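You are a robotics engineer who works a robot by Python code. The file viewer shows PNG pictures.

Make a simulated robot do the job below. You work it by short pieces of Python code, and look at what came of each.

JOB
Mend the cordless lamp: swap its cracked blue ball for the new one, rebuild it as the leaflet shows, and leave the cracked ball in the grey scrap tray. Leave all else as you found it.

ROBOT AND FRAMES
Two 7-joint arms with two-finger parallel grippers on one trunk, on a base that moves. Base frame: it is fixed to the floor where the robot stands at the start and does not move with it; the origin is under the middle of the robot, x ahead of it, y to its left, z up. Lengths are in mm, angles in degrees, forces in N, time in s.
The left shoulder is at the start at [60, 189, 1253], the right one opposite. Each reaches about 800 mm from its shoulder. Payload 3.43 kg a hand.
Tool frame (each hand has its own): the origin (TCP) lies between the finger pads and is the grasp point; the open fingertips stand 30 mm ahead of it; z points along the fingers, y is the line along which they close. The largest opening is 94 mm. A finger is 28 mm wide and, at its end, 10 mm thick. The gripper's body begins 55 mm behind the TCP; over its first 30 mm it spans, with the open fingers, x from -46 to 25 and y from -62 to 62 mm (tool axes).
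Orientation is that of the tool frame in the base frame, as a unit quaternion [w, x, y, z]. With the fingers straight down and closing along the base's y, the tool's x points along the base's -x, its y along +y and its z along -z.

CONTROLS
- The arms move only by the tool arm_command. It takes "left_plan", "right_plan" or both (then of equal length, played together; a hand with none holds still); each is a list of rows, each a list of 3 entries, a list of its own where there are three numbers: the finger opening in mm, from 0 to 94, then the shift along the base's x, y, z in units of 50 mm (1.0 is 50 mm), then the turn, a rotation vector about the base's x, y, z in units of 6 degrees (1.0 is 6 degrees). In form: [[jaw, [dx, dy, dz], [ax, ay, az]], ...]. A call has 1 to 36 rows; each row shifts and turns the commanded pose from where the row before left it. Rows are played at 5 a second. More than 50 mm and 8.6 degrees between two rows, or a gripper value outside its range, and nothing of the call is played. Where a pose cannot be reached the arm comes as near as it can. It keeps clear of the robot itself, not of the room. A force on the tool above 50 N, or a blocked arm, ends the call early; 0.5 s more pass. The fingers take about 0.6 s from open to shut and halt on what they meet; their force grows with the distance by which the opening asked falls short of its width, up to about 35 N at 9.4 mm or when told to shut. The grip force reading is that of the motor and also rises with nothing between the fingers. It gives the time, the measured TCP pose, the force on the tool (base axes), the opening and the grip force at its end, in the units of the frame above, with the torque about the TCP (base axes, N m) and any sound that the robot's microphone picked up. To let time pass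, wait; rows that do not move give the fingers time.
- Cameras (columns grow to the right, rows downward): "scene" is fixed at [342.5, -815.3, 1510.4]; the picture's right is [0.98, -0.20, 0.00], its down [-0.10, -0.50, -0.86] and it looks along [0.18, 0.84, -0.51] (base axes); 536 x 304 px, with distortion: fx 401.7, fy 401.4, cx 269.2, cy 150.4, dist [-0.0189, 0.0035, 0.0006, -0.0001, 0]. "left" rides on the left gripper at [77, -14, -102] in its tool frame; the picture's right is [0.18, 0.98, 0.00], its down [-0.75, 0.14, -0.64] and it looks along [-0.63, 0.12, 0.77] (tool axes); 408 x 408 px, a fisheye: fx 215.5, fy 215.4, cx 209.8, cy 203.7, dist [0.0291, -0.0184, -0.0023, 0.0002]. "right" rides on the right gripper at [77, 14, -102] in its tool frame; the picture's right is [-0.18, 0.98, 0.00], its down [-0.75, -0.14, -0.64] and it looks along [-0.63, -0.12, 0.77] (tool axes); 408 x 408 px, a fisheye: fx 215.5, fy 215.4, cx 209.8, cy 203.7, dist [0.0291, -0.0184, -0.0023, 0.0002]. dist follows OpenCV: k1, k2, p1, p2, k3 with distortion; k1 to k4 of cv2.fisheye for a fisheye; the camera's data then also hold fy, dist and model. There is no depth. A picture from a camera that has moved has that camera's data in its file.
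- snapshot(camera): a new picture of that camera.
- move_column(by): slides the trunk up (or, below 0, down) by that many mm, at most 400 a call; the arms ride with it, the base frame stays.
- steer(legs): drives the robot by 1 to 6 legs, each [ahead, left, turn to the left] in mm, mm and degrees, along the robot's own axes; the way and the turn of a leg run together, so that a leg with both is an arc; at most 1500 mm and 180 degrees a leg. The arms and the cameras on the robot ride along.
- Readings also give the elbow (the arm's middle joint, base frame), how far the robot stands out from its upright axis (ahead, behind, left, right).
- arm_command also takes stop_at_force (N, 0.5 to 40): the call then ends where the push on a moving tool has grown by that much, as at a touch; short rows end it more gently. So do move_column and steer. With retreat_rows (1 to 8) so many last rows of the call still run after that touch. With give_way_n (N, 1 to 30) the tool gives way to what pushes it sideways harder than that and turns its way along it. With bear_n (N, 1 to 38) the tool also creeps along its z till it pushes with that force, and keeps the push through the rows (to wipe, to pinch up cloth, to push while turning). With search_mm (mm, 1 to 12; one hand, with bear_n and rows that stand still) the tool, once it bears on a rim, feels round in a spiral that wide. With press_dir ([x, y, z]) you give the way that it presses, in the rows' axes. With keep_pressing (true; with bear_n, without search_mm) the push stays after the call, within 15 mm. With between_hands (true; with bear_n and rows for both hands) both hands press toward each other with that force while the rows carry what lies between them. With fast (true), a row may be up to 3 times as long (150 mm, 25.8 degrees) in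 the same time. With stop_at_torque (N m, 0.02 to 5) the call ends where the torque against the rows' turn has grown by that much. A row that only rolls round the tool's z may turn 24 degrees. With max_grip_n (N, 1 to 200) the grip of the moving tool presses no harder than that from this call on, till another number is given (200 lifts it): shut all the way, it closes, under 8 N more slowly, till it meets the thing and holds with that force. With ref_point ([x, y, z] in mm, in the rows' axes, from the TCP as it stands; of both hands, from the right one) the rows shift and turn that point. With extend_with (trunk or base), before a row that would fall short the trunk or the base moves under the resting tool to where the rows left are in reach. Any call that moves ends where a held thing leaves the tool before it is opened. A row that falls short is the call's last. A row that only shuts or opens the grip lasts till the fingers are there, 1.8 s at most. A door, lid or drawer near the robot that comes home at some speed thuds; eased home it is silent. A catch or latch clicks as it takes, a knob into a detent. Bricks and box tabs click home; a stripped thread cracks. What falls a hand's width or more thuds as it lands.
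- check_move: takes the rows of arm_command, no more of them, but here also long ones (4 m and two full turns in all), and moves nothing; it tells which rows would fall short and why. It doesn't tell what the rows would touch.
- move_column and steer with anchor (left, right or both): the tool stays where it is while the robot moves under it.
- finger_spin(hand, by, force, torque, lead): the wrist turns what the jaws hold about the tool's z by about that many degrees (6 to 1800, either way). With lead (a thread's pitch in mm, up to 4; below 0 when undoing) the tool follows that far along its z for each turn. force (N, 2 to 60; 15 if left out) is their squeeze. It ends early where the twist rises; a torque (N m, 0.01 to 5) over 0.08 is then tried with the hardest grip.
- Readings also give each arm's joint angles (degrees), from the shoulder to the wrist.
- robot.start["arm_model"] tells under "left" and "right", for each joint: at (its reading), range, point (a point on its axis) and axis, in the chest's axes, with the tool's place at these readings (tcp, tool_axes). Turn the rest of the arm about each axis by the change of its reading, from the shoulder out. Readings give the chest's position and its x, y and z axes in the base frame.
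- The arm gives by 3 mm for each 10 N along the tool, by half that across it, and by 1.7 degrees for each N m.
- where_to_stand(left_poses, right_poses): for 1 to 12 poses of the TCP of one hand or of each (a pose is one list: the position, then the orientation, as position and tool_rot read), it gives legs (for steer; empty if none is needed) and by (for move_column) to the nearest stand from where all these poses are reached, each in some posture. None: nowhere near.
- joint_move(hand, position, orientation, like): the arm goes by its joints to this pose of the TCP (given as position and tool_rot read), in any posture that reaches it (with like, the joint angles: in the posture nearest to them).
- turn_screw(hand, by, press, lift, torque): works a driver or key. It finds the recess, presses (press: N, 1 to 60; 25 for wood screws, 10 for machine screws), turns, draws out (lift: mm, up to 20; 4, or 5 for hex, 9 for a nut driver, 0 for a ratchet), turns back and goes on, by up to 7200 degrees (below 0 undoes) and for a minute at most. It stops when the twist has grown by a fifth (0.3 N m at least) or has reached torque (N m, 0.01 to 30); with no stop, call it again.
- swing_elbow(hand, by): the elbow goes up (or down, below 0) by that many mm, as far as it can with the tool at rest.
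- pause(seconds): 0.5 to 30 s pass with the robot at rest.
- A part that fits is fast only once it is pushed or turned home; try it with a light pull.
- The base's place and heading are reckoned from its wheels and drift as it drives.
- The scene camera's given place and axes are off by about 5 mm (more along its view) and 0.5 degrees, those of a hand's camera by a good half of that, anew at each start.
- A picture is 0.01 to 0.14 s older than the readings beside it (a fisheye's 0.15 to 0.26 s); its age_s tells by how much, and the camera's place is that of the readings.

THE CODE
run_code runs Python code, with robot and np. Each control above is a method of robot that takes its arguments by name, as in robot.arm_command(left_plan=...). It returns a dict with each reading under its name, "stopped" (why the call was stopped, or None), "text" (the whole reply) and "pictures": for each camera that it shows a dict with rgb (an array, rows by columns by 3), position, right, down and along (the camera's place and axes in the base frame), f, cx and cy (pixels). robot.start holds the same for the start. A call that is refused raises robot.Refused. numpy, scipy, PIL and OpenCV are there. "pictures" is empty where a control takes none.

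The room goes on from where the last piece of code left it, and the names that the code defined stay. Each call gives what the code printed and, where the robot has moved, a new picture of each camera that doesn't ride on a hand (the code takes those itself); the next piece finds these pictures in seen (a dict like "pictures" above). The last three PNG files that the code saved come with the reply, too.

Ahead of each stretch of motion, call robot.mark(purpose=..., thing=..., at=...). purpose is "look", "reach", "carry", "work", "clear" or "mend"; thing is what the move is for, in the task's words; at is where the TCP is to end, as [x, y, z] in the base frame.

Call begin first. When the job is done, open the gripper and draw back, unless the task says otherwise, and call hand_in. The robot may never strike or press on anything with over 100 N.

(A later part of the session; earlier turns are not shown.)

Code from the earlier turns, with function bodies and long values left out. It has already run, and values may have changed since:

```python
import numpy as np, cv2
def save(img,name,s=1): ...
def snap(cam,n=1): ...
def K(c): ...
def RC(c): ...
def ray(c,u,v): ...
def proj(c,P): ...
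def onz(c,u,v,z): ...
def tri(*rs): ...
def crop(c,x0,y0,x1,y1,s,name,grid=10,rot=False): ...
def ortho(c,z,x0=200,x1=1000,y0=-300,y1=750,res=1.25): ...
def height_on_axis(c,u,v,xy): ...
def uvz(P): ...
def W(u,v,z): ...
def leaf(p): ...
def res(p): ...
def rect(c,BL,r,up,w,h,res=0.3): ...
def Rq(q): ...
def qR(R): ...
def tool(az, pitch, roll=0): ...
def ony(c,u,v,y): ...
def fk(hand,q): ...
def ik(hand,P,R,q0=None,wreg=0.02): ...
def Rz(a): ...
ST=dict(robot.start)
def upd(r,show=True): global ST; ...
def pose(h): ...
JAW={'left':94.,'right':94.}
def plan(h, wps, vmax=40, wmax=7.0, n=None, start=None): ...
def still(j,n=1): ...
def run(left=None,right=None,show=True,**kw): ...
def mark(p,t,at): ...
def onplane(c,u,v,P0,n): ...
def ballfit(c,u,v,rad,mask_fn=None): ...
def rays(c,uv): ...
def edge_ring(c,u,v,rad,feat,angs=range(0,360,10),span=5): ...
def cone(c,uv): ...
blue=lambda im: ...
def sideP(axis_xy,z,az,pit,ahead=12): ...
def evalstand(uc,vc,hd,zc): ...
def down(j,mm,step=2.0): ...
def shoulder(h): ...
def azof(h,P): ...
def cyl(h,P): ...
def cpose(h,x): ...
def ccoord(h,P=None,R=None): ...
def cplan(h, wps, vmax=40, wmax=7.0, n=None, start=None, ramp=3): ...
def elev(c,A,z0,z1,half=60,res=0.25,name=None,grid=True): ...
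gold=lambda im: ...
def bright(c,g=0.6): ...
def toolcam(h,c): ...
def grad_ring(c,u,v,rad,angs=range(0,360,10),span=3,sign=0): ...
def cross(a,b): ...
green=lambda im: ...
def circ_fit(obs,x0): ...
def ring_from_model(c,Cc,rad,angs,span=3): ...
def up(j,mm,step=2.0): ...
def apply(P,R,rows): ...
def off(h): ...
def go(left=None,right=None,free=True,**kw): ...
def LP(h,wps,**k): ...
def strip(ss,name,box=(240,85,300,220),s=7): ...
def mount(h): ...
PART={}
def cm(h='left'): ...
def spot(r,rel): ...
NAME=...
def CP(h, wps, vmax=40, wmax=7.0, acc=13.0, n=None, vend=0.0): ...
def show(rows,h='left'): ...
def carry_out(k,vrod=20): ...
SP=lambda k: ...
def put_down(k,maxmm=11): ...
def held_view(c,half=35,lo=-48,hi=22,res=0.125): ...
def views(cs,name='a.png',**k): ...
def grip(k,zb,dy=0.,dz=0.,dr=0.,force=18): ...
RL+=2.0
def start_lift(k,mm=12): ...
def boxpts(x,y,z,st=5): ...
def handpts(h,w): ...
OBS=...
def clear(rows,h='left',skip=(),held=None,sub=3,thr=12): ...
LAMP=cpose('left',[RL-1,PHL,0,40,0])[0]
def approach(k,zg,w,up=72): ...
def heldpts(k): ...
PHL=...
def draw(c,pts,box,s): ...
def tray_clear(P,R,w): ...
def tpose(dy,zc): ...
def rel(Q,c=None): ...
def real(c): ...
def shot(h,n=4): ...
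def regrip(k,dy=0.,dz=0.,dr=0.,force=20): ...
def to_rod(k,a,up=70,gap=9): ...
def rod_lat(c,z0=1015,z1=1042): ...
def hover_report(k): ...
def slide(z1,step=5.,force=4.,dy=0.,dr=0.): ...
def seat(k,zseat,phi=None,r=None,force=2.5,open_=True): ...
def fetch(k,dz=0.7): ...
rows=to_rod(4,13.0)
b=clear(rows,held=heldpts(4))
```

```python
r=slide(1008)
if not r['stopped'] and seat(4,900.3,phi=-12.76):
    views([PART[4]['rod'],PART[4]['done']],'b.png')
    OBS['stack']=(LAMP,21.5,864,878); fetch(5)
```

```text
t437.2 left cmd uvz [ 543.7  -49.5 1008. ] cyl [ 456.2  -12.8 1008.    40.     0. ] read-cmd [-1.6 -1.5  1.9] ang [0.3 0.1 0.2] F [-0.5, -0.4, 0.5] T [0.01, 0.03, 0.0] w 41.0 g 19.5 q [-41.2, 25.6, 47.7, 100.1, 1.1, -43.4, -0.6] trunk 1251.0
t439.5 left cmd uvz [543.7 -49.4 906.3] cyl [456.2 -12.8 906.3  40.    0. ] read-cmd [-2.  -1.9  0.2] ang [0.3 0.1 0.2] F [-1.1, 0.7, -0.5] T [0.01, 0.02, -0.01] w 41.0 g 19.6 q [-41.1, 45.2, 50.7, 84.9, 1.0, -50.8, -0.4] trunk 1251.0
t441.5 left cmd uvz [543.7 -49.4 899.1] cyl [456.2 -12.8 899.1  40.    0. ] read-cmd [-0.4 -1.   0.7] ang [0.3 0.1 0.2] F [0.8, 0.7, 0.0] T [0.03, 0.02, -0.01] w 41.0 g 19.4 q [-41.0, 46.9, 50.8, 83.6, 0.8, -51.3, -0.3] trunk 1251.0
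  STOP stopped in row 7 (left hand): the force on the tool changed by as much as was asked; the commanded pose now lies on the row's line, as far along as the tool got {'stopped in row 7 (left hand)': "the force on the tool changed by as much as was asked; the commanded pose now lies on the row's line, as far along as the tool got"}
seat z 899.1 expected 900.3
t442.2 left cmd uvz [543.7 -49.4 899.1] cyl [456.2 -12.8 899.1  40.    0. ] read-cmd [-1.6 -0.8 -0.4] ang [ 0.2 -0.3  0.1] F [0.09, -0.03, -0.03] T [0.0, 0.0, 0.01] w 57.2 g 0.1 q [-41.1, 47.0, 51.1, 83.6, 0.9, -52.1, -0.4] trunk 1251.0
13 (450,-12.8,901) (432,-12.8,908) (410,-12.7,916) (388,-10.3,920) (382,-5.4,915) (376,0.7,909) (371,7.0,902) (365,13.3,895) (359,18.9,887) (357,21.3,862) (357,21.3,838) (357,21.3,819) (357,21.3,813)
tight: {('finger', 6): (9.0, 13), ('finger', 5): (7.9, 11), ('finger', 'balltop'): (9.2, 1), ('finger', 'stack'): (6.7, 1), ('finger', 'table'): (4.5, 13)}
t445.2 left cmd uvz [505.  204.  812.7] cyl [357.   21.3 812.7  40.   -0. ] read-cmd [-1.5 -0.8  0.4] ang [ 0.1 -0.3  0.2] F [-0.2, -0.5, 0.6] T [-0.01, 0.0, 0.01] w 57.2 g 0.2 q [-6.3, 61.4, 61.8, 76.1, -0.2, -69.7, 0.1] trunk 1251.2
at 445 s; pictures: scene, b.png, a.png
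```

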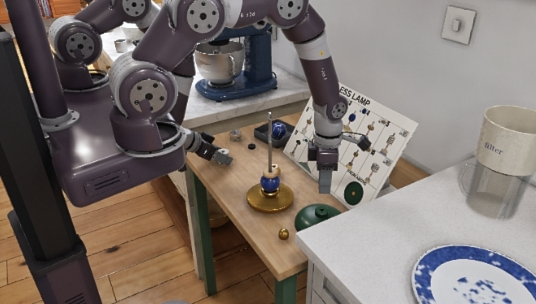

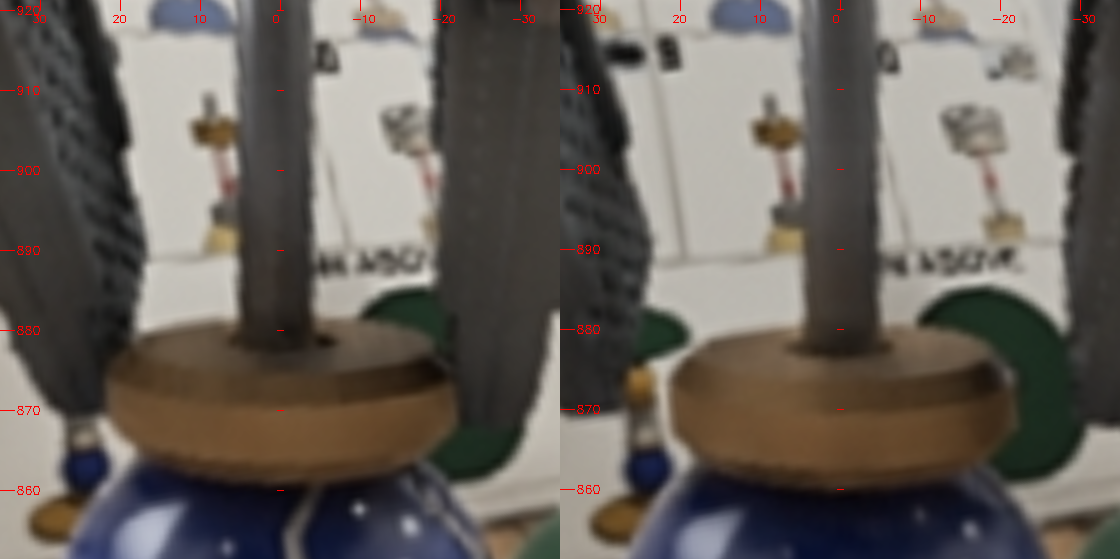

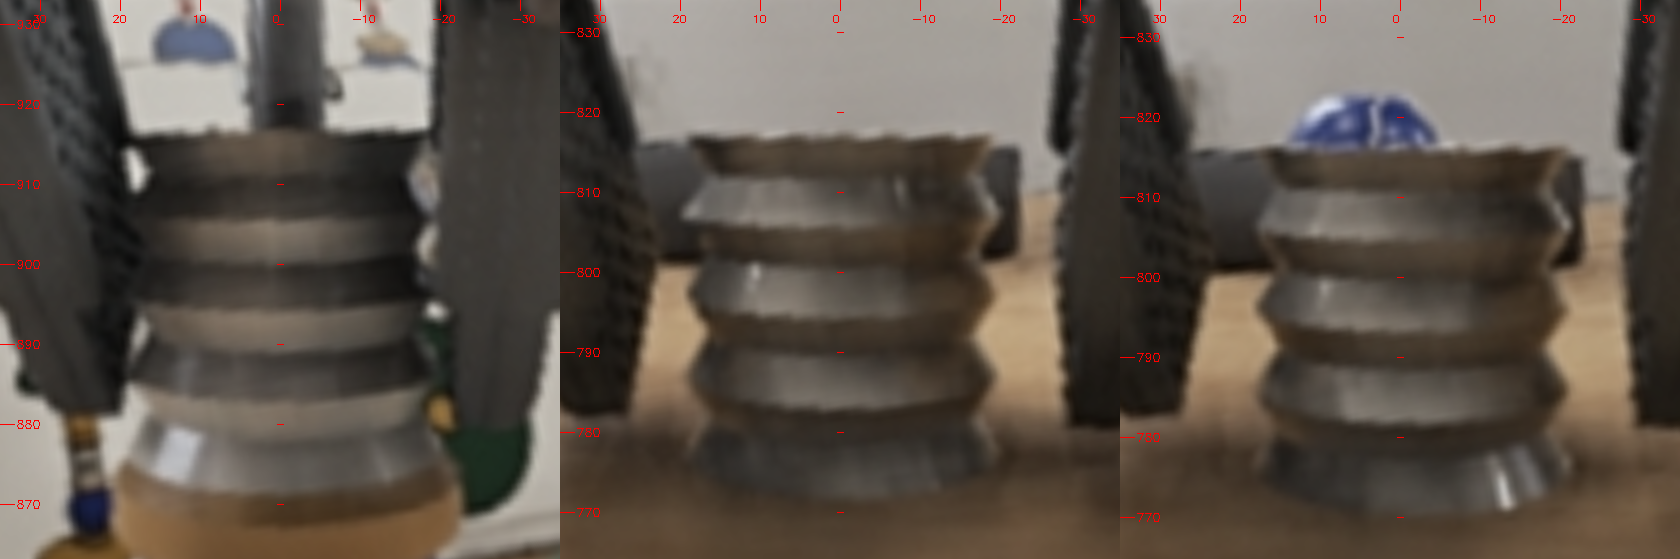

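```python
regrip(5,dy=-0.9,dz=-1.0,force=20); OBS.pop(5); PART[5]['dz']+=1.0
rows=to_rod(5,13.0); show(rows); b=clear(rows,held=heldpts(5))
if min(v[0] for q,v in b.items() if q[1]!='table')>3 and ST['left_grip_width']>36:
    go(left=rows); c=hover_report(5); views([PART[5]['rod'],PART[5]['again'],c],'b.png')
```

```text
t446.6 left cmd uvz [505.  203.1 811.7] cyl [357.   21.2 811.7  40.   -0. ] read-cmd [-1.1 -0.3  0.5] ang [0.  0.1 0.1] F [-0.14, -0.35, 0.24] T [-0.02, 0.02, 0.0] w 41.1 g 17.2 q [-6.8, 61.3, 61.6, 76.2, 0.3, -69.1, 0.1] trunk 1251.2
15 (357,21.2,818) (357,21.2,836) (358,20.9,866) (363,19.2,902) (371,16.3,936) (380,13.2,970) (389,10.1,1003) (398,7.1,1037) (407,4.0,1070) (418,0.5,1100) (431,-4.2,1114) (444,-8.6,1116) (452,-11.4,1118) (456,-12.8,1110) (456,-12.8,1104)
tight: {('finger', 'table'): (5.5, 1), ('held', 'table'): (1.2, 1)}
t450.0 left cmd uvz [ 543.7  -49.5 1104.2] cyl [ 456.2  -12.8 1104.2   40.     0. ] read-cmd [-1.6 -1.2  2.3] ang [ 0.2 -0.2  0.1] F [-0.3, 0.1, 0.0] T [0.02, 0.03, 0.01] w 41.0 g 20.8 q [-41.1, 10.4, 40.2, 110.1, 1.6, -30.9, -1.1] trunk 1251.1
rod lateral,width (np.float64(1.75), np.float64(12.7)) real r,phi [454.72 -12.94] z 1105.6
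at 450 s; pictures: scene, a.png, b.png
```

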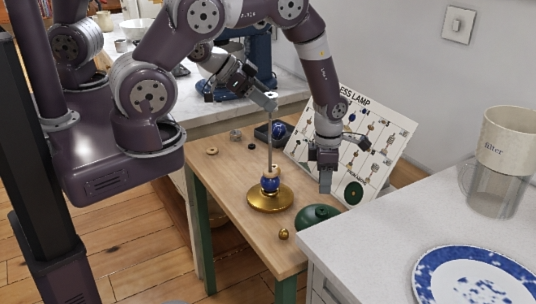

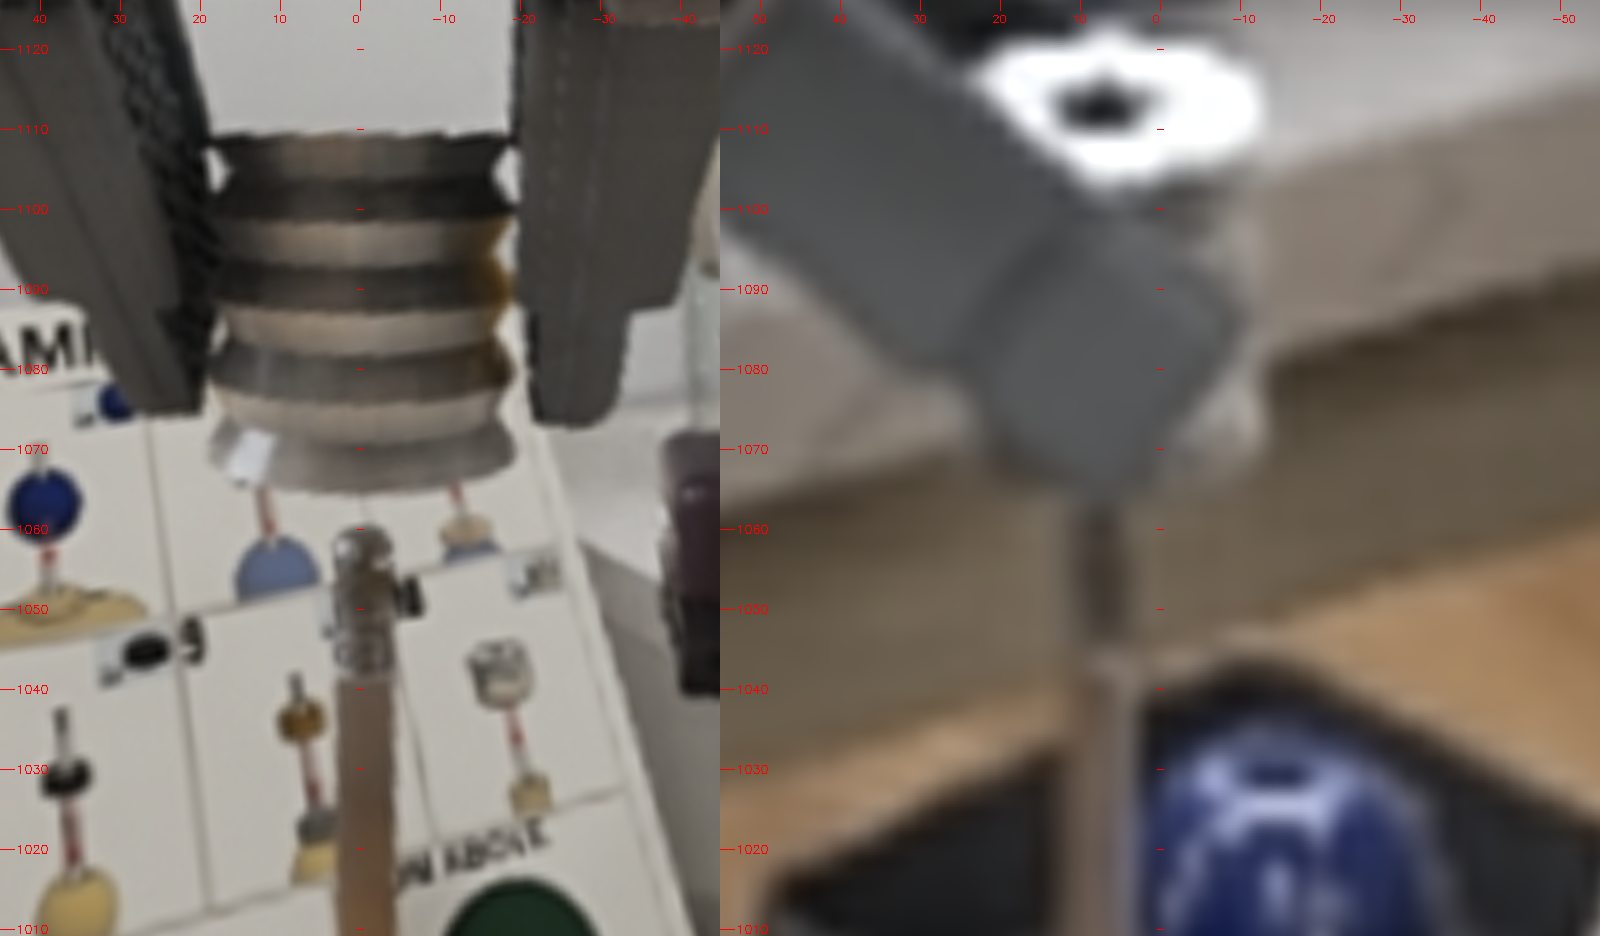

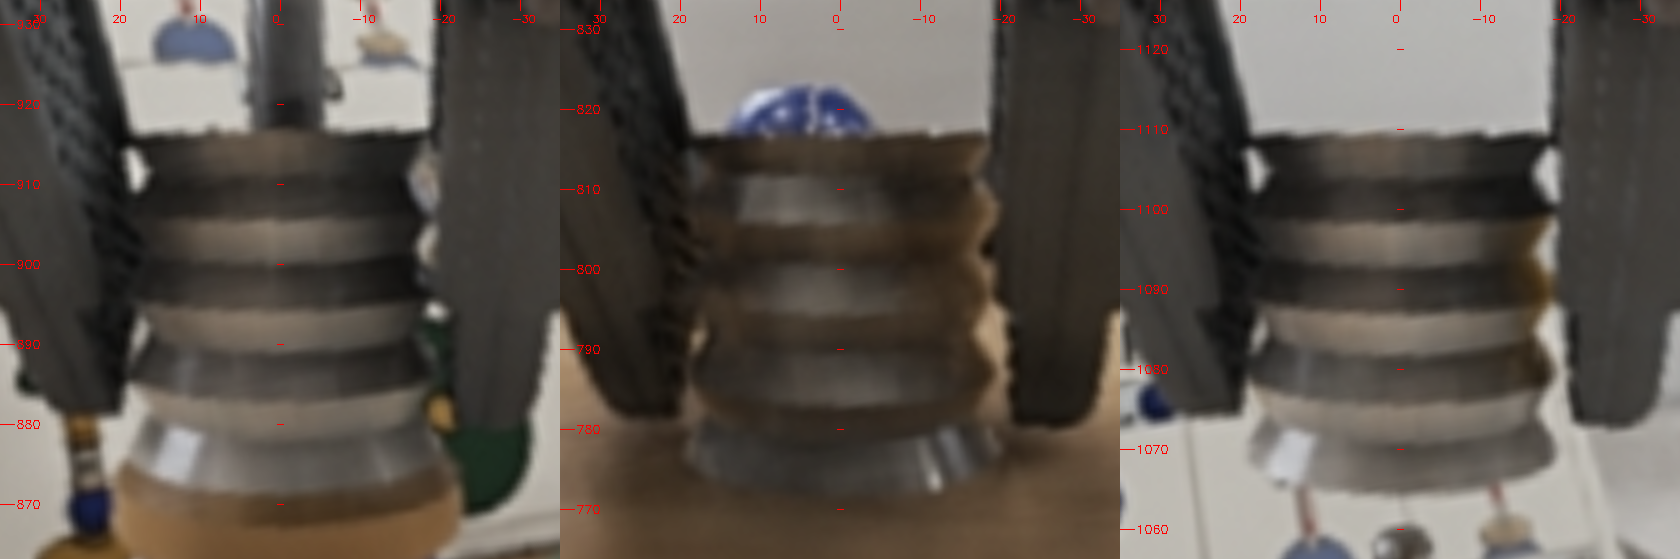

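```python
r=slide(1008)
if not r['stopped'] and seat(5,911.8,phi=-12.76):
    views([PART[5]['rod'],PART[5]['done']],'b.png')
    OBS['stack']=(LAMP,21.5,864,917); fetch(6,dz=1.0)
```

```text
t454.5 left cmd uvz [ 543.7  -49.5 1008. ] cyl [ 456.2  -12.8 1008.    40.     0. ] read-cmd [-1.4 -0.5 -0. ] ang [ 0.3 -0.2  0.2] F [0.9, -0.1, -1.4] T [-0.02, 0.02, 0.01] w 41.0 g 20.9 q [-41.0, 25.9, 47.5, 100.3, 1.1, -43.9, -0.6] trunk 1251.1
t456.7 left cmd uvz [543.7 -49.4 917.8] cyl [456.2 -12.8 917.8  40.    0. ] read-cmd [-2.7 -1.7  1.8] ang [ 0.3 -0.2  0.2] F [0.4, 0.5, -0.6] T [-0.03, 0.03, 0.02] w 41.0 g 21.0 q [-41.3, 42.9, 50.6, 87.3, 1.2, -51.1, -0.4] trunk 1251.1
t458.4 left cmd uvz [543.7 -49.4 911.6] cyl [456.2 -12.8 911.6  40.    0. ] read-cmd [-3.  -1.2  0.8] ang [ 0.2 -0.2  0.1] F [-1.2, 1.0, -0.4] T [-0.04, -0.01, 0.0] w 41.0 g 21.0 q [-41.3, 44.4, 50.6, 86.0, 1.2, -51.3, -0.3] trunk 1251.1
  STOP stopped in row 6 (left hand): the force on the tool changed by as much as was asked; the commanded pose now lies on the row's line, as far along as the tool got {'stopped in row 6 (left hand)': "the force on the tool changed by as much as was asked; the commanded pose now lies on the row's line, as far along as the tool got"}
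seat z 911.6 expected 911.8
t459.2 left cmd uvz [543.7 -49.4 911.6] cyl [456.2 -12.8 911.6  40.    0. ] read-cmd [-2.7 -1.4  0.9] ang [ 0.2 -0.2  0.1] F [-0.3, 0.03, 0.05] T [0.0, 0.02, 0.0] w 56.9 g 0.0 q [-41.3, 44.4, 50.6, 86.0, 1.2, -51.1, -0.4] trunk 1251.1
15 (450,-12.8,914) (433,-12.8,920) (411,-12.7,928) (389,-10.4,933) (385,-5.7,928) (381,0.3,921) (376,6.5,914) (372,12.6,907) (368,18.9,900) (364,25.2,893) (360,30.6,884) (359,32.8,859) (359,32.8,836) (359,32.8,817) (359,32.8,811)
tight: {('finger', 6): (6.6, 14), ('finger', 'stack'): (6.5, 1), ('finger', 'table'): (2.7, 15)}
t462.8 left cmd uvz [494.8 275.  810.9] cyl [359.   32.8 810.9  40.    0. ] read-cmd [-1.1 -0.2  1.7] ang [-0.  -0.1  0. ] F [0.2, 0.4, -0.2] T [0.0, 0.01, -0.02] w 56.9 g 0.1 q [5.1, 61.4, 61.5, 76.1, -0.1, -69.1, 0.0] trunk 1250.0
at 463 s; pictures: scene, b.png, a.png
```

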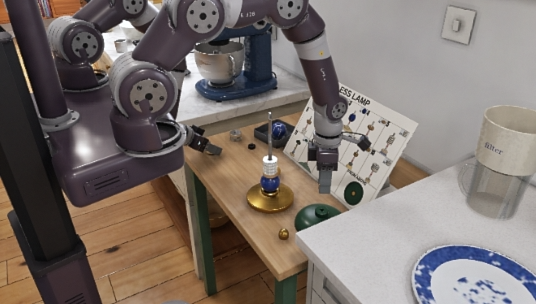

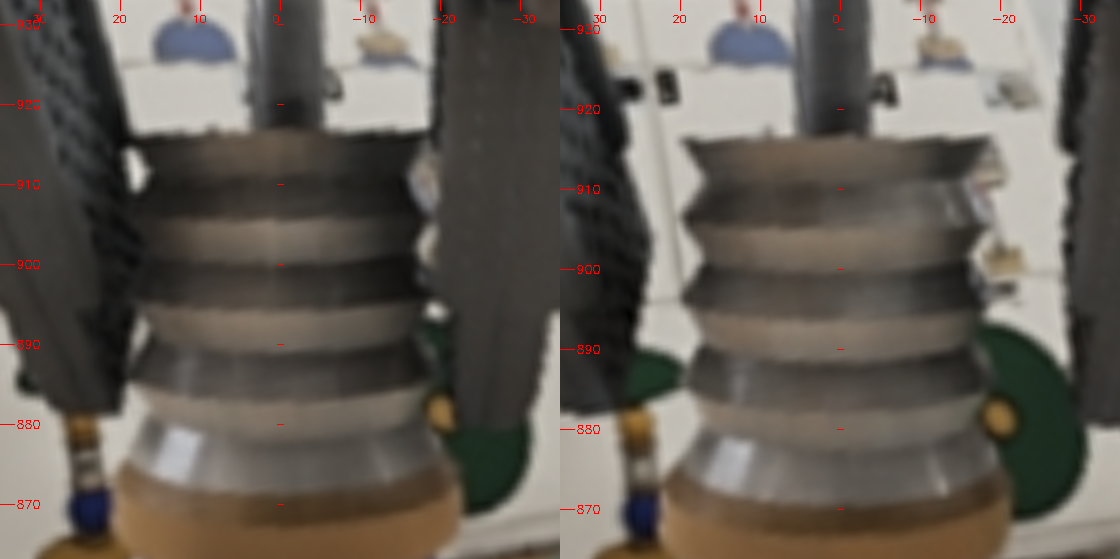

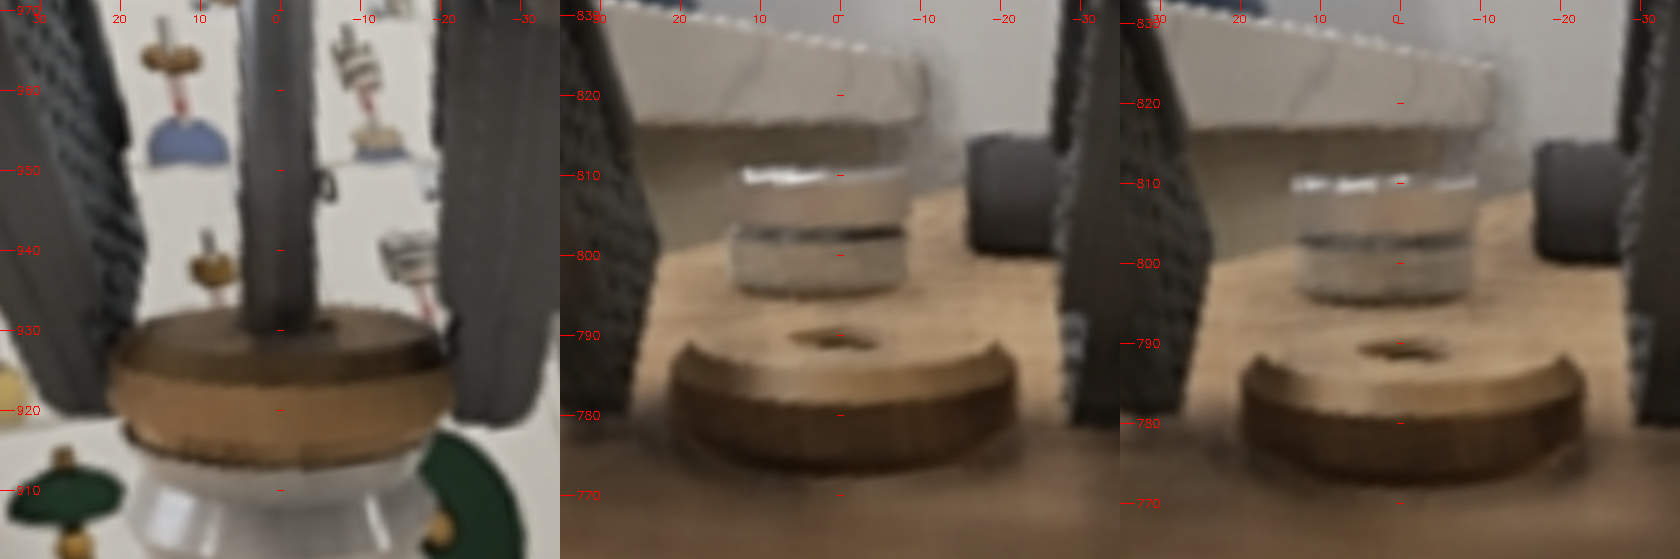

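```python
regrip(6,dy=-1.0,dz=-0.6,force=22); OBS.pop(6)
rows=to_rod(6,13.0); show(rows); b=clear(rows,held=heldpts(6))
if min(v[0] for q,v in b.items() if q[1]!='table')>3 and ST['left_grip_width']>38:
    go(left=rows); c=hover_report(6); views([PART[6]['rod'],PART[6]['again'],c],'b.png')
```

```text
t464.3 left cmd uvz [495.1 274.1 810.3] cyl [359.   32.6 810.3  40.   -0. ] read-cmd [-1.7 -0.9  0.5] ang [ 0.2 -0.4  0.1] F [0.06, 0.78, 1.62] T [-0.01, 0.03, 0.01] w 41.0 g 20.3 q [4.9, 61.7, 61.5, 75.8, 0.1, -69.5, 0.1] trunk 1250.1
16 (359,32.6,816) (359,32.6,835) (360,32.3,866) (365,29.8,900) (374,25.7,930) (383,21.5,959) (392,17.4,988) (400,13.4,1017) (409,9.4,1045) (417,5.4,1073) (426,1.2,1098) (437,-3.8,1111) (447,-8.3,1114) (453,-11.3,1115) (456,-12.8,1108) (456,-12.8,1102)
tight: {('finger', 'table'): (4.2, 1), ('held', 'table'): (2.1, 1)}
t467.9 left cmd uvz [ 543.7  -49.5 1101.8] cyl [ 456.2  -12.8 1101.8   40.     0. ] read-cmd [-0.6 -0.4  0.2] ang [ 0.3 -0.  -0. ] F [0.1, 0.5, 0.3] T [0.0, -0.01, 0.03] w 41.0 g 20.0 q [-41.1, 10.9, 40.7, 109.4, 1.2, -31.2, -0.9] trunk 1250.7
rod lateral,width (np.float64(2.25), np.float64(12.5)) real r,phi [456.12 -12.89] z 1101.4
at 468 s; pictures: scene, a.png, b.png
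```

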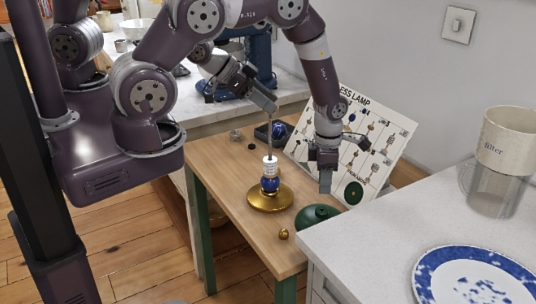

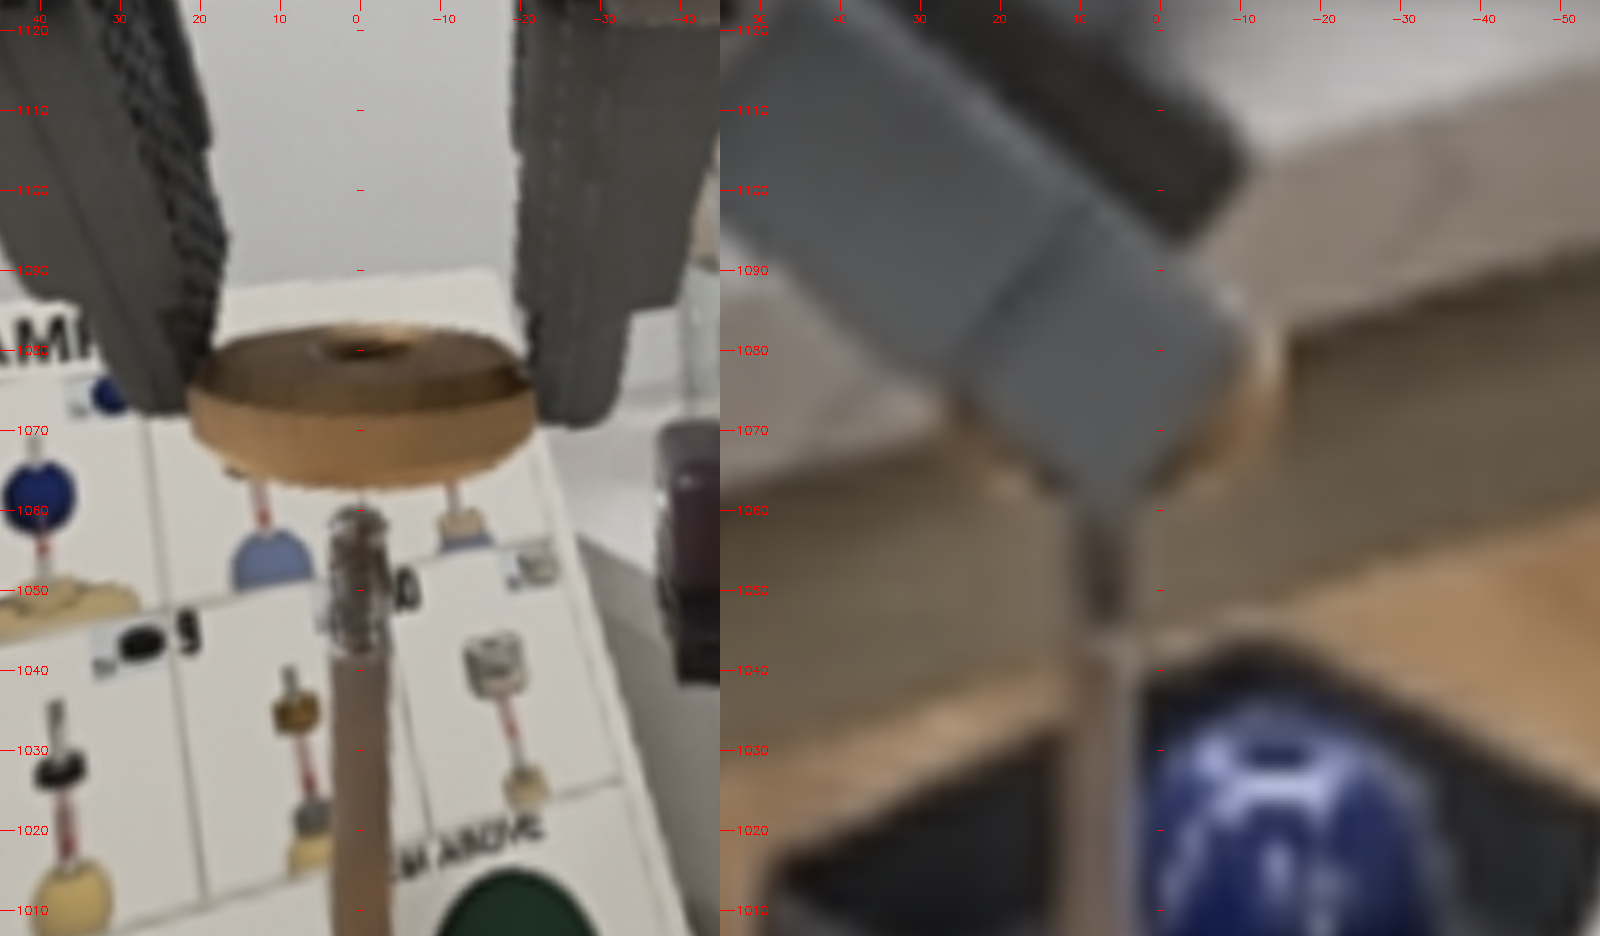

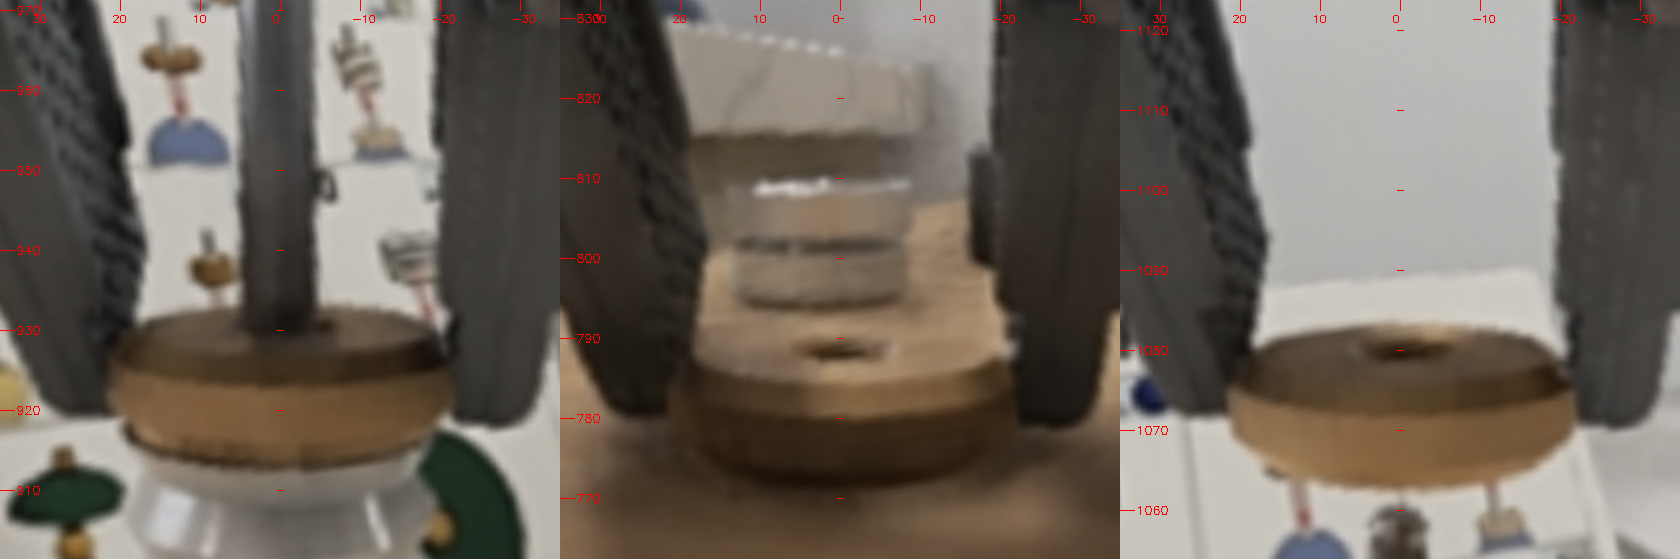

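```python
def slide(z1,step=5.,force=4.,dy=0.,dr=0.):
    c=cm(); n=min(36,int(np.ceil((c[2]-z1)/step))); rows=[[0,[0,0,(z1-c[2])/n/50],[0,0,0]] for _ in range(n)]
    d=Rz(c[1])@np.array([dr,dy,0.]); rows[0][1][0]=float(d[0]/50); rows[0][1][1]=float(d[1]/50)
    return go(left=rows,stop_at_force=force,free=False)
r=slide(958,dr=-0.8)
if not r['stopped'] and seat(6,951.8):
    views([PART[6]['rod'],PART[6]['done']],'b.png')
    OBS['stack']=(LAMP,21.5,864,929); fetch(7,dz=0.3)
```

```text
t474.1 left cmd uvz [543.  -49.1 958. ] cyl [455.4 -12.8 958.   40.    0. ] read-cmd [-0.2 -0.5 -0.8] ang [ 0.2 -0.2 -0. ] F [-0.2, 0.0, 0.0] T [-0.04, 0.02, -0.01] w 41.0 g 19.9 q [-40.9, 35.4, 50.0, 92.8, 0.6, -48.4, -0.4] trunk 1250.7
t475.8 left cmd uvz [543.  -49.1 952.2] cyl [455.4 -12.8 952.2  40.    0. ] read-cmd [-0.1 -0.4  0.8] ang [ 0.3 -0.1 -0. ] F [-0.5, -0.2, 0.5] T [-0.01, 0.0, -0.03] w 41.0 g 19.7 q [-41.0, 36.3, 50.2, 92.1, 0.7, -48.7, -0.4] trunk 1250.7
  STOP stopped in row 6 (left hand): the force on the tool changed by as much as was asked; the commanded pose now lies on the row's line, as far along as the tool got {'stopped in row 6 (left hand)': "the force on the tool changed by as much as was asked; the commanded pose now lies on the row's line, as far along as the tool got"}
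seat z 952.2 expected 951.8
t476.7 left cmd uvz [543.  -49.1 952.2] cyl [455.4 -12.8 952.2  40.    0. ] read-cmd [-1.4 -1.4  0.3] ang [ 0.3 -0.  -0. ] F [-0.08, 0.26, 0.26] T [-0.01, -0.02, -0.03] w 57.0 g 0.1 q [-41.0, 36.2, 50.2, 92.2, 0.7, -48.7, -0.4] trunk 1250.7
13 (450,-12.8,954) (433,-12.8,960) (411,-12.8,968) (392,-10.5,970) (396,-6.2,961) (405,-2.8,948) (426,-1.1,930) (454,0.3,908) (476,1.5,884) (482,1.8,858) (482,1.8,835) (482,1.8,817) (482,1.8,811)
tight: {('finger', 'foot'): (3.4, 13), ('finger', 7): (7.8, 13), ('finger', 'stack'): (6.6, 1), ('finger', 'table'): (2.9, 13)}
t479.7 left cmd uvz [613.3  50.3 811.1] cyl [482.    1.8 811.1  40.    0. ] read-cmd [-1.9 -0.6 -0.9] ang [ 0.1 -0.2 -0. ] F [-0.5, -0.2, -0.4] T [0.02, -0.04, 0.02] w 57.0 g 0.1 q [-26.3, 68.7, 45.7, 63.8, 0.2, -48.6, -0.1] trunk 1250.7
at 480 s; pictures: scene, b.png, a.png
```

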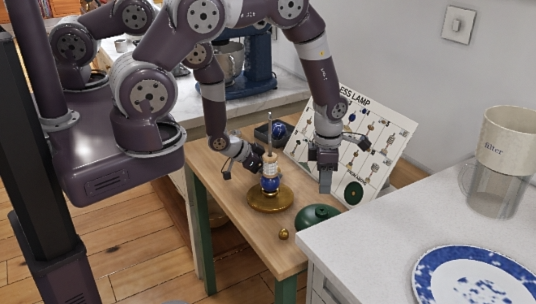

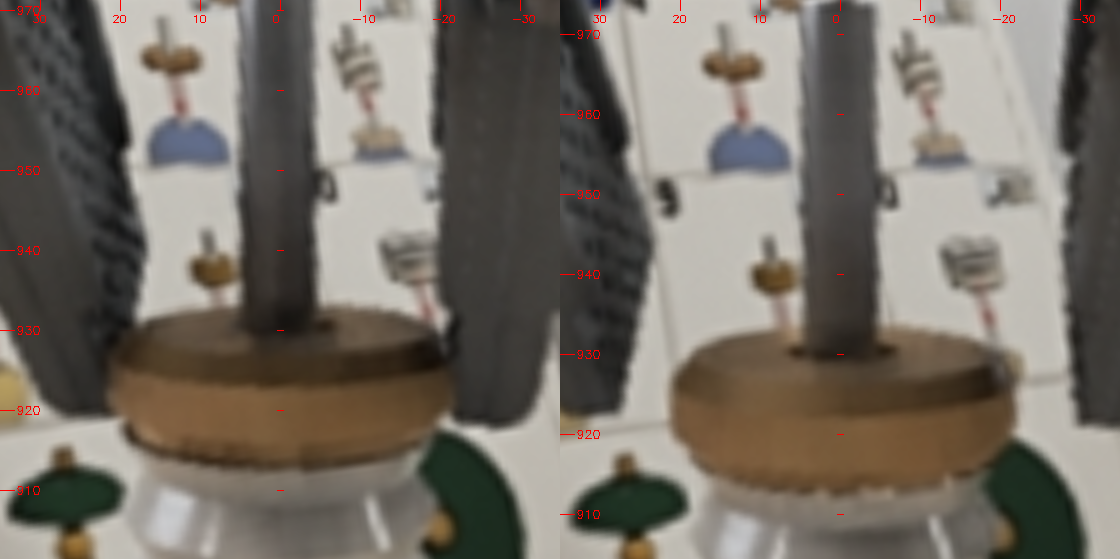

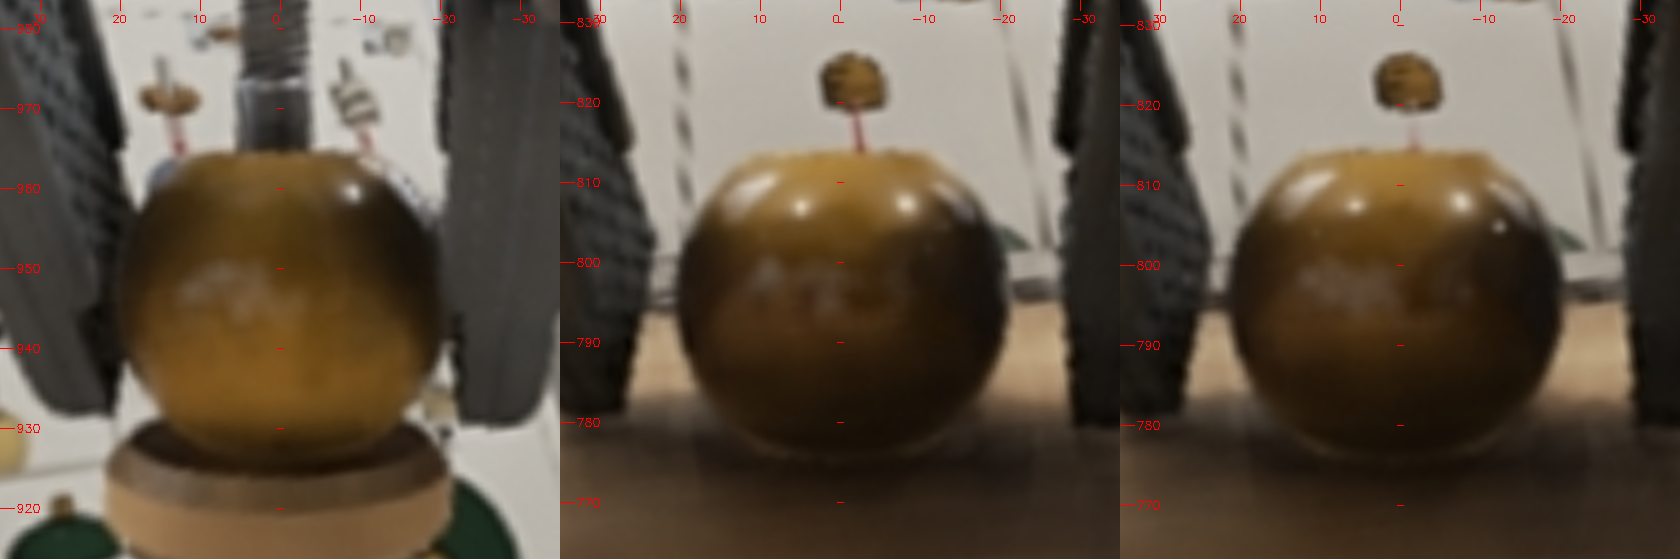

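```python
regrip(7,dy=0.6,force=20); OBS.pop(7)
rows=to_rod(7,13.3); show(rows); b=clear(rows,held=heldpts(7))
if min(v[0] for q,v in b.items() if q[1]!='table')>3 and ST['left_grip_width']>38:
    go(left=rows); c=hover_report(7); views([PART[7]['rod'],PART[7]['again'],c],'b.png')
```

```text
t481.6 left cmd uvz [613.5  50.8 811.1] cyl [482.    1.9 811.1  40.    0. ] read-cmd [ 0.2 -2.4 -1.7] ang [ 0.1  0.1 -0.2] F [-0.3, 0.05, 0.17] T [-0.01, 0.01, 0.0] w 42.5 g 20.8 q [-26.3, 68.7, 45.6, 63.8, 0.2, -48.2, -0.2] trunk 1250.7
14 (482,1.9,817) (482,1.9,835) (482,1.9,866) (482,1.9,904) (482,1.9,944) (482,1.9,984) (482,1.9,1025) (482,1.9,1066) (479,0.4,1103) (471,-4.1,1113) (464,-8.4,1115) (458,-11.3,1116) (456,-12.8,1109) (456,-12.8,1103)
tight: {('finger', 'foot'): (11.4, 1), ('finger', 'table'): (5.0, 1), ('held', 'table'): (2.6, 1)}
t484.8 left cmd uvz [ 543.4  -49.4 1102.6] cyl [ 455.9  -12.8 1102.6   40.     0. ] read-cmd [ 1.2 -1.4 -0.7] ang [ 0.3 -0.   0.2] F [-0.3, 0.2, 0.0] T [0.02, 0.07, 0.0] w 42.5 g 20.7 q [-41.2, 9.1, 43.4, 107.5, 1.7, -30.1, -1.1] trunk 1250.7
rod lateral,width (np.float64(2.1), np.float64(12.4)) real r,phi [456.82 -12.99] z 1101.3
at 485 s; pictures: scene, a.png, b.png
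```

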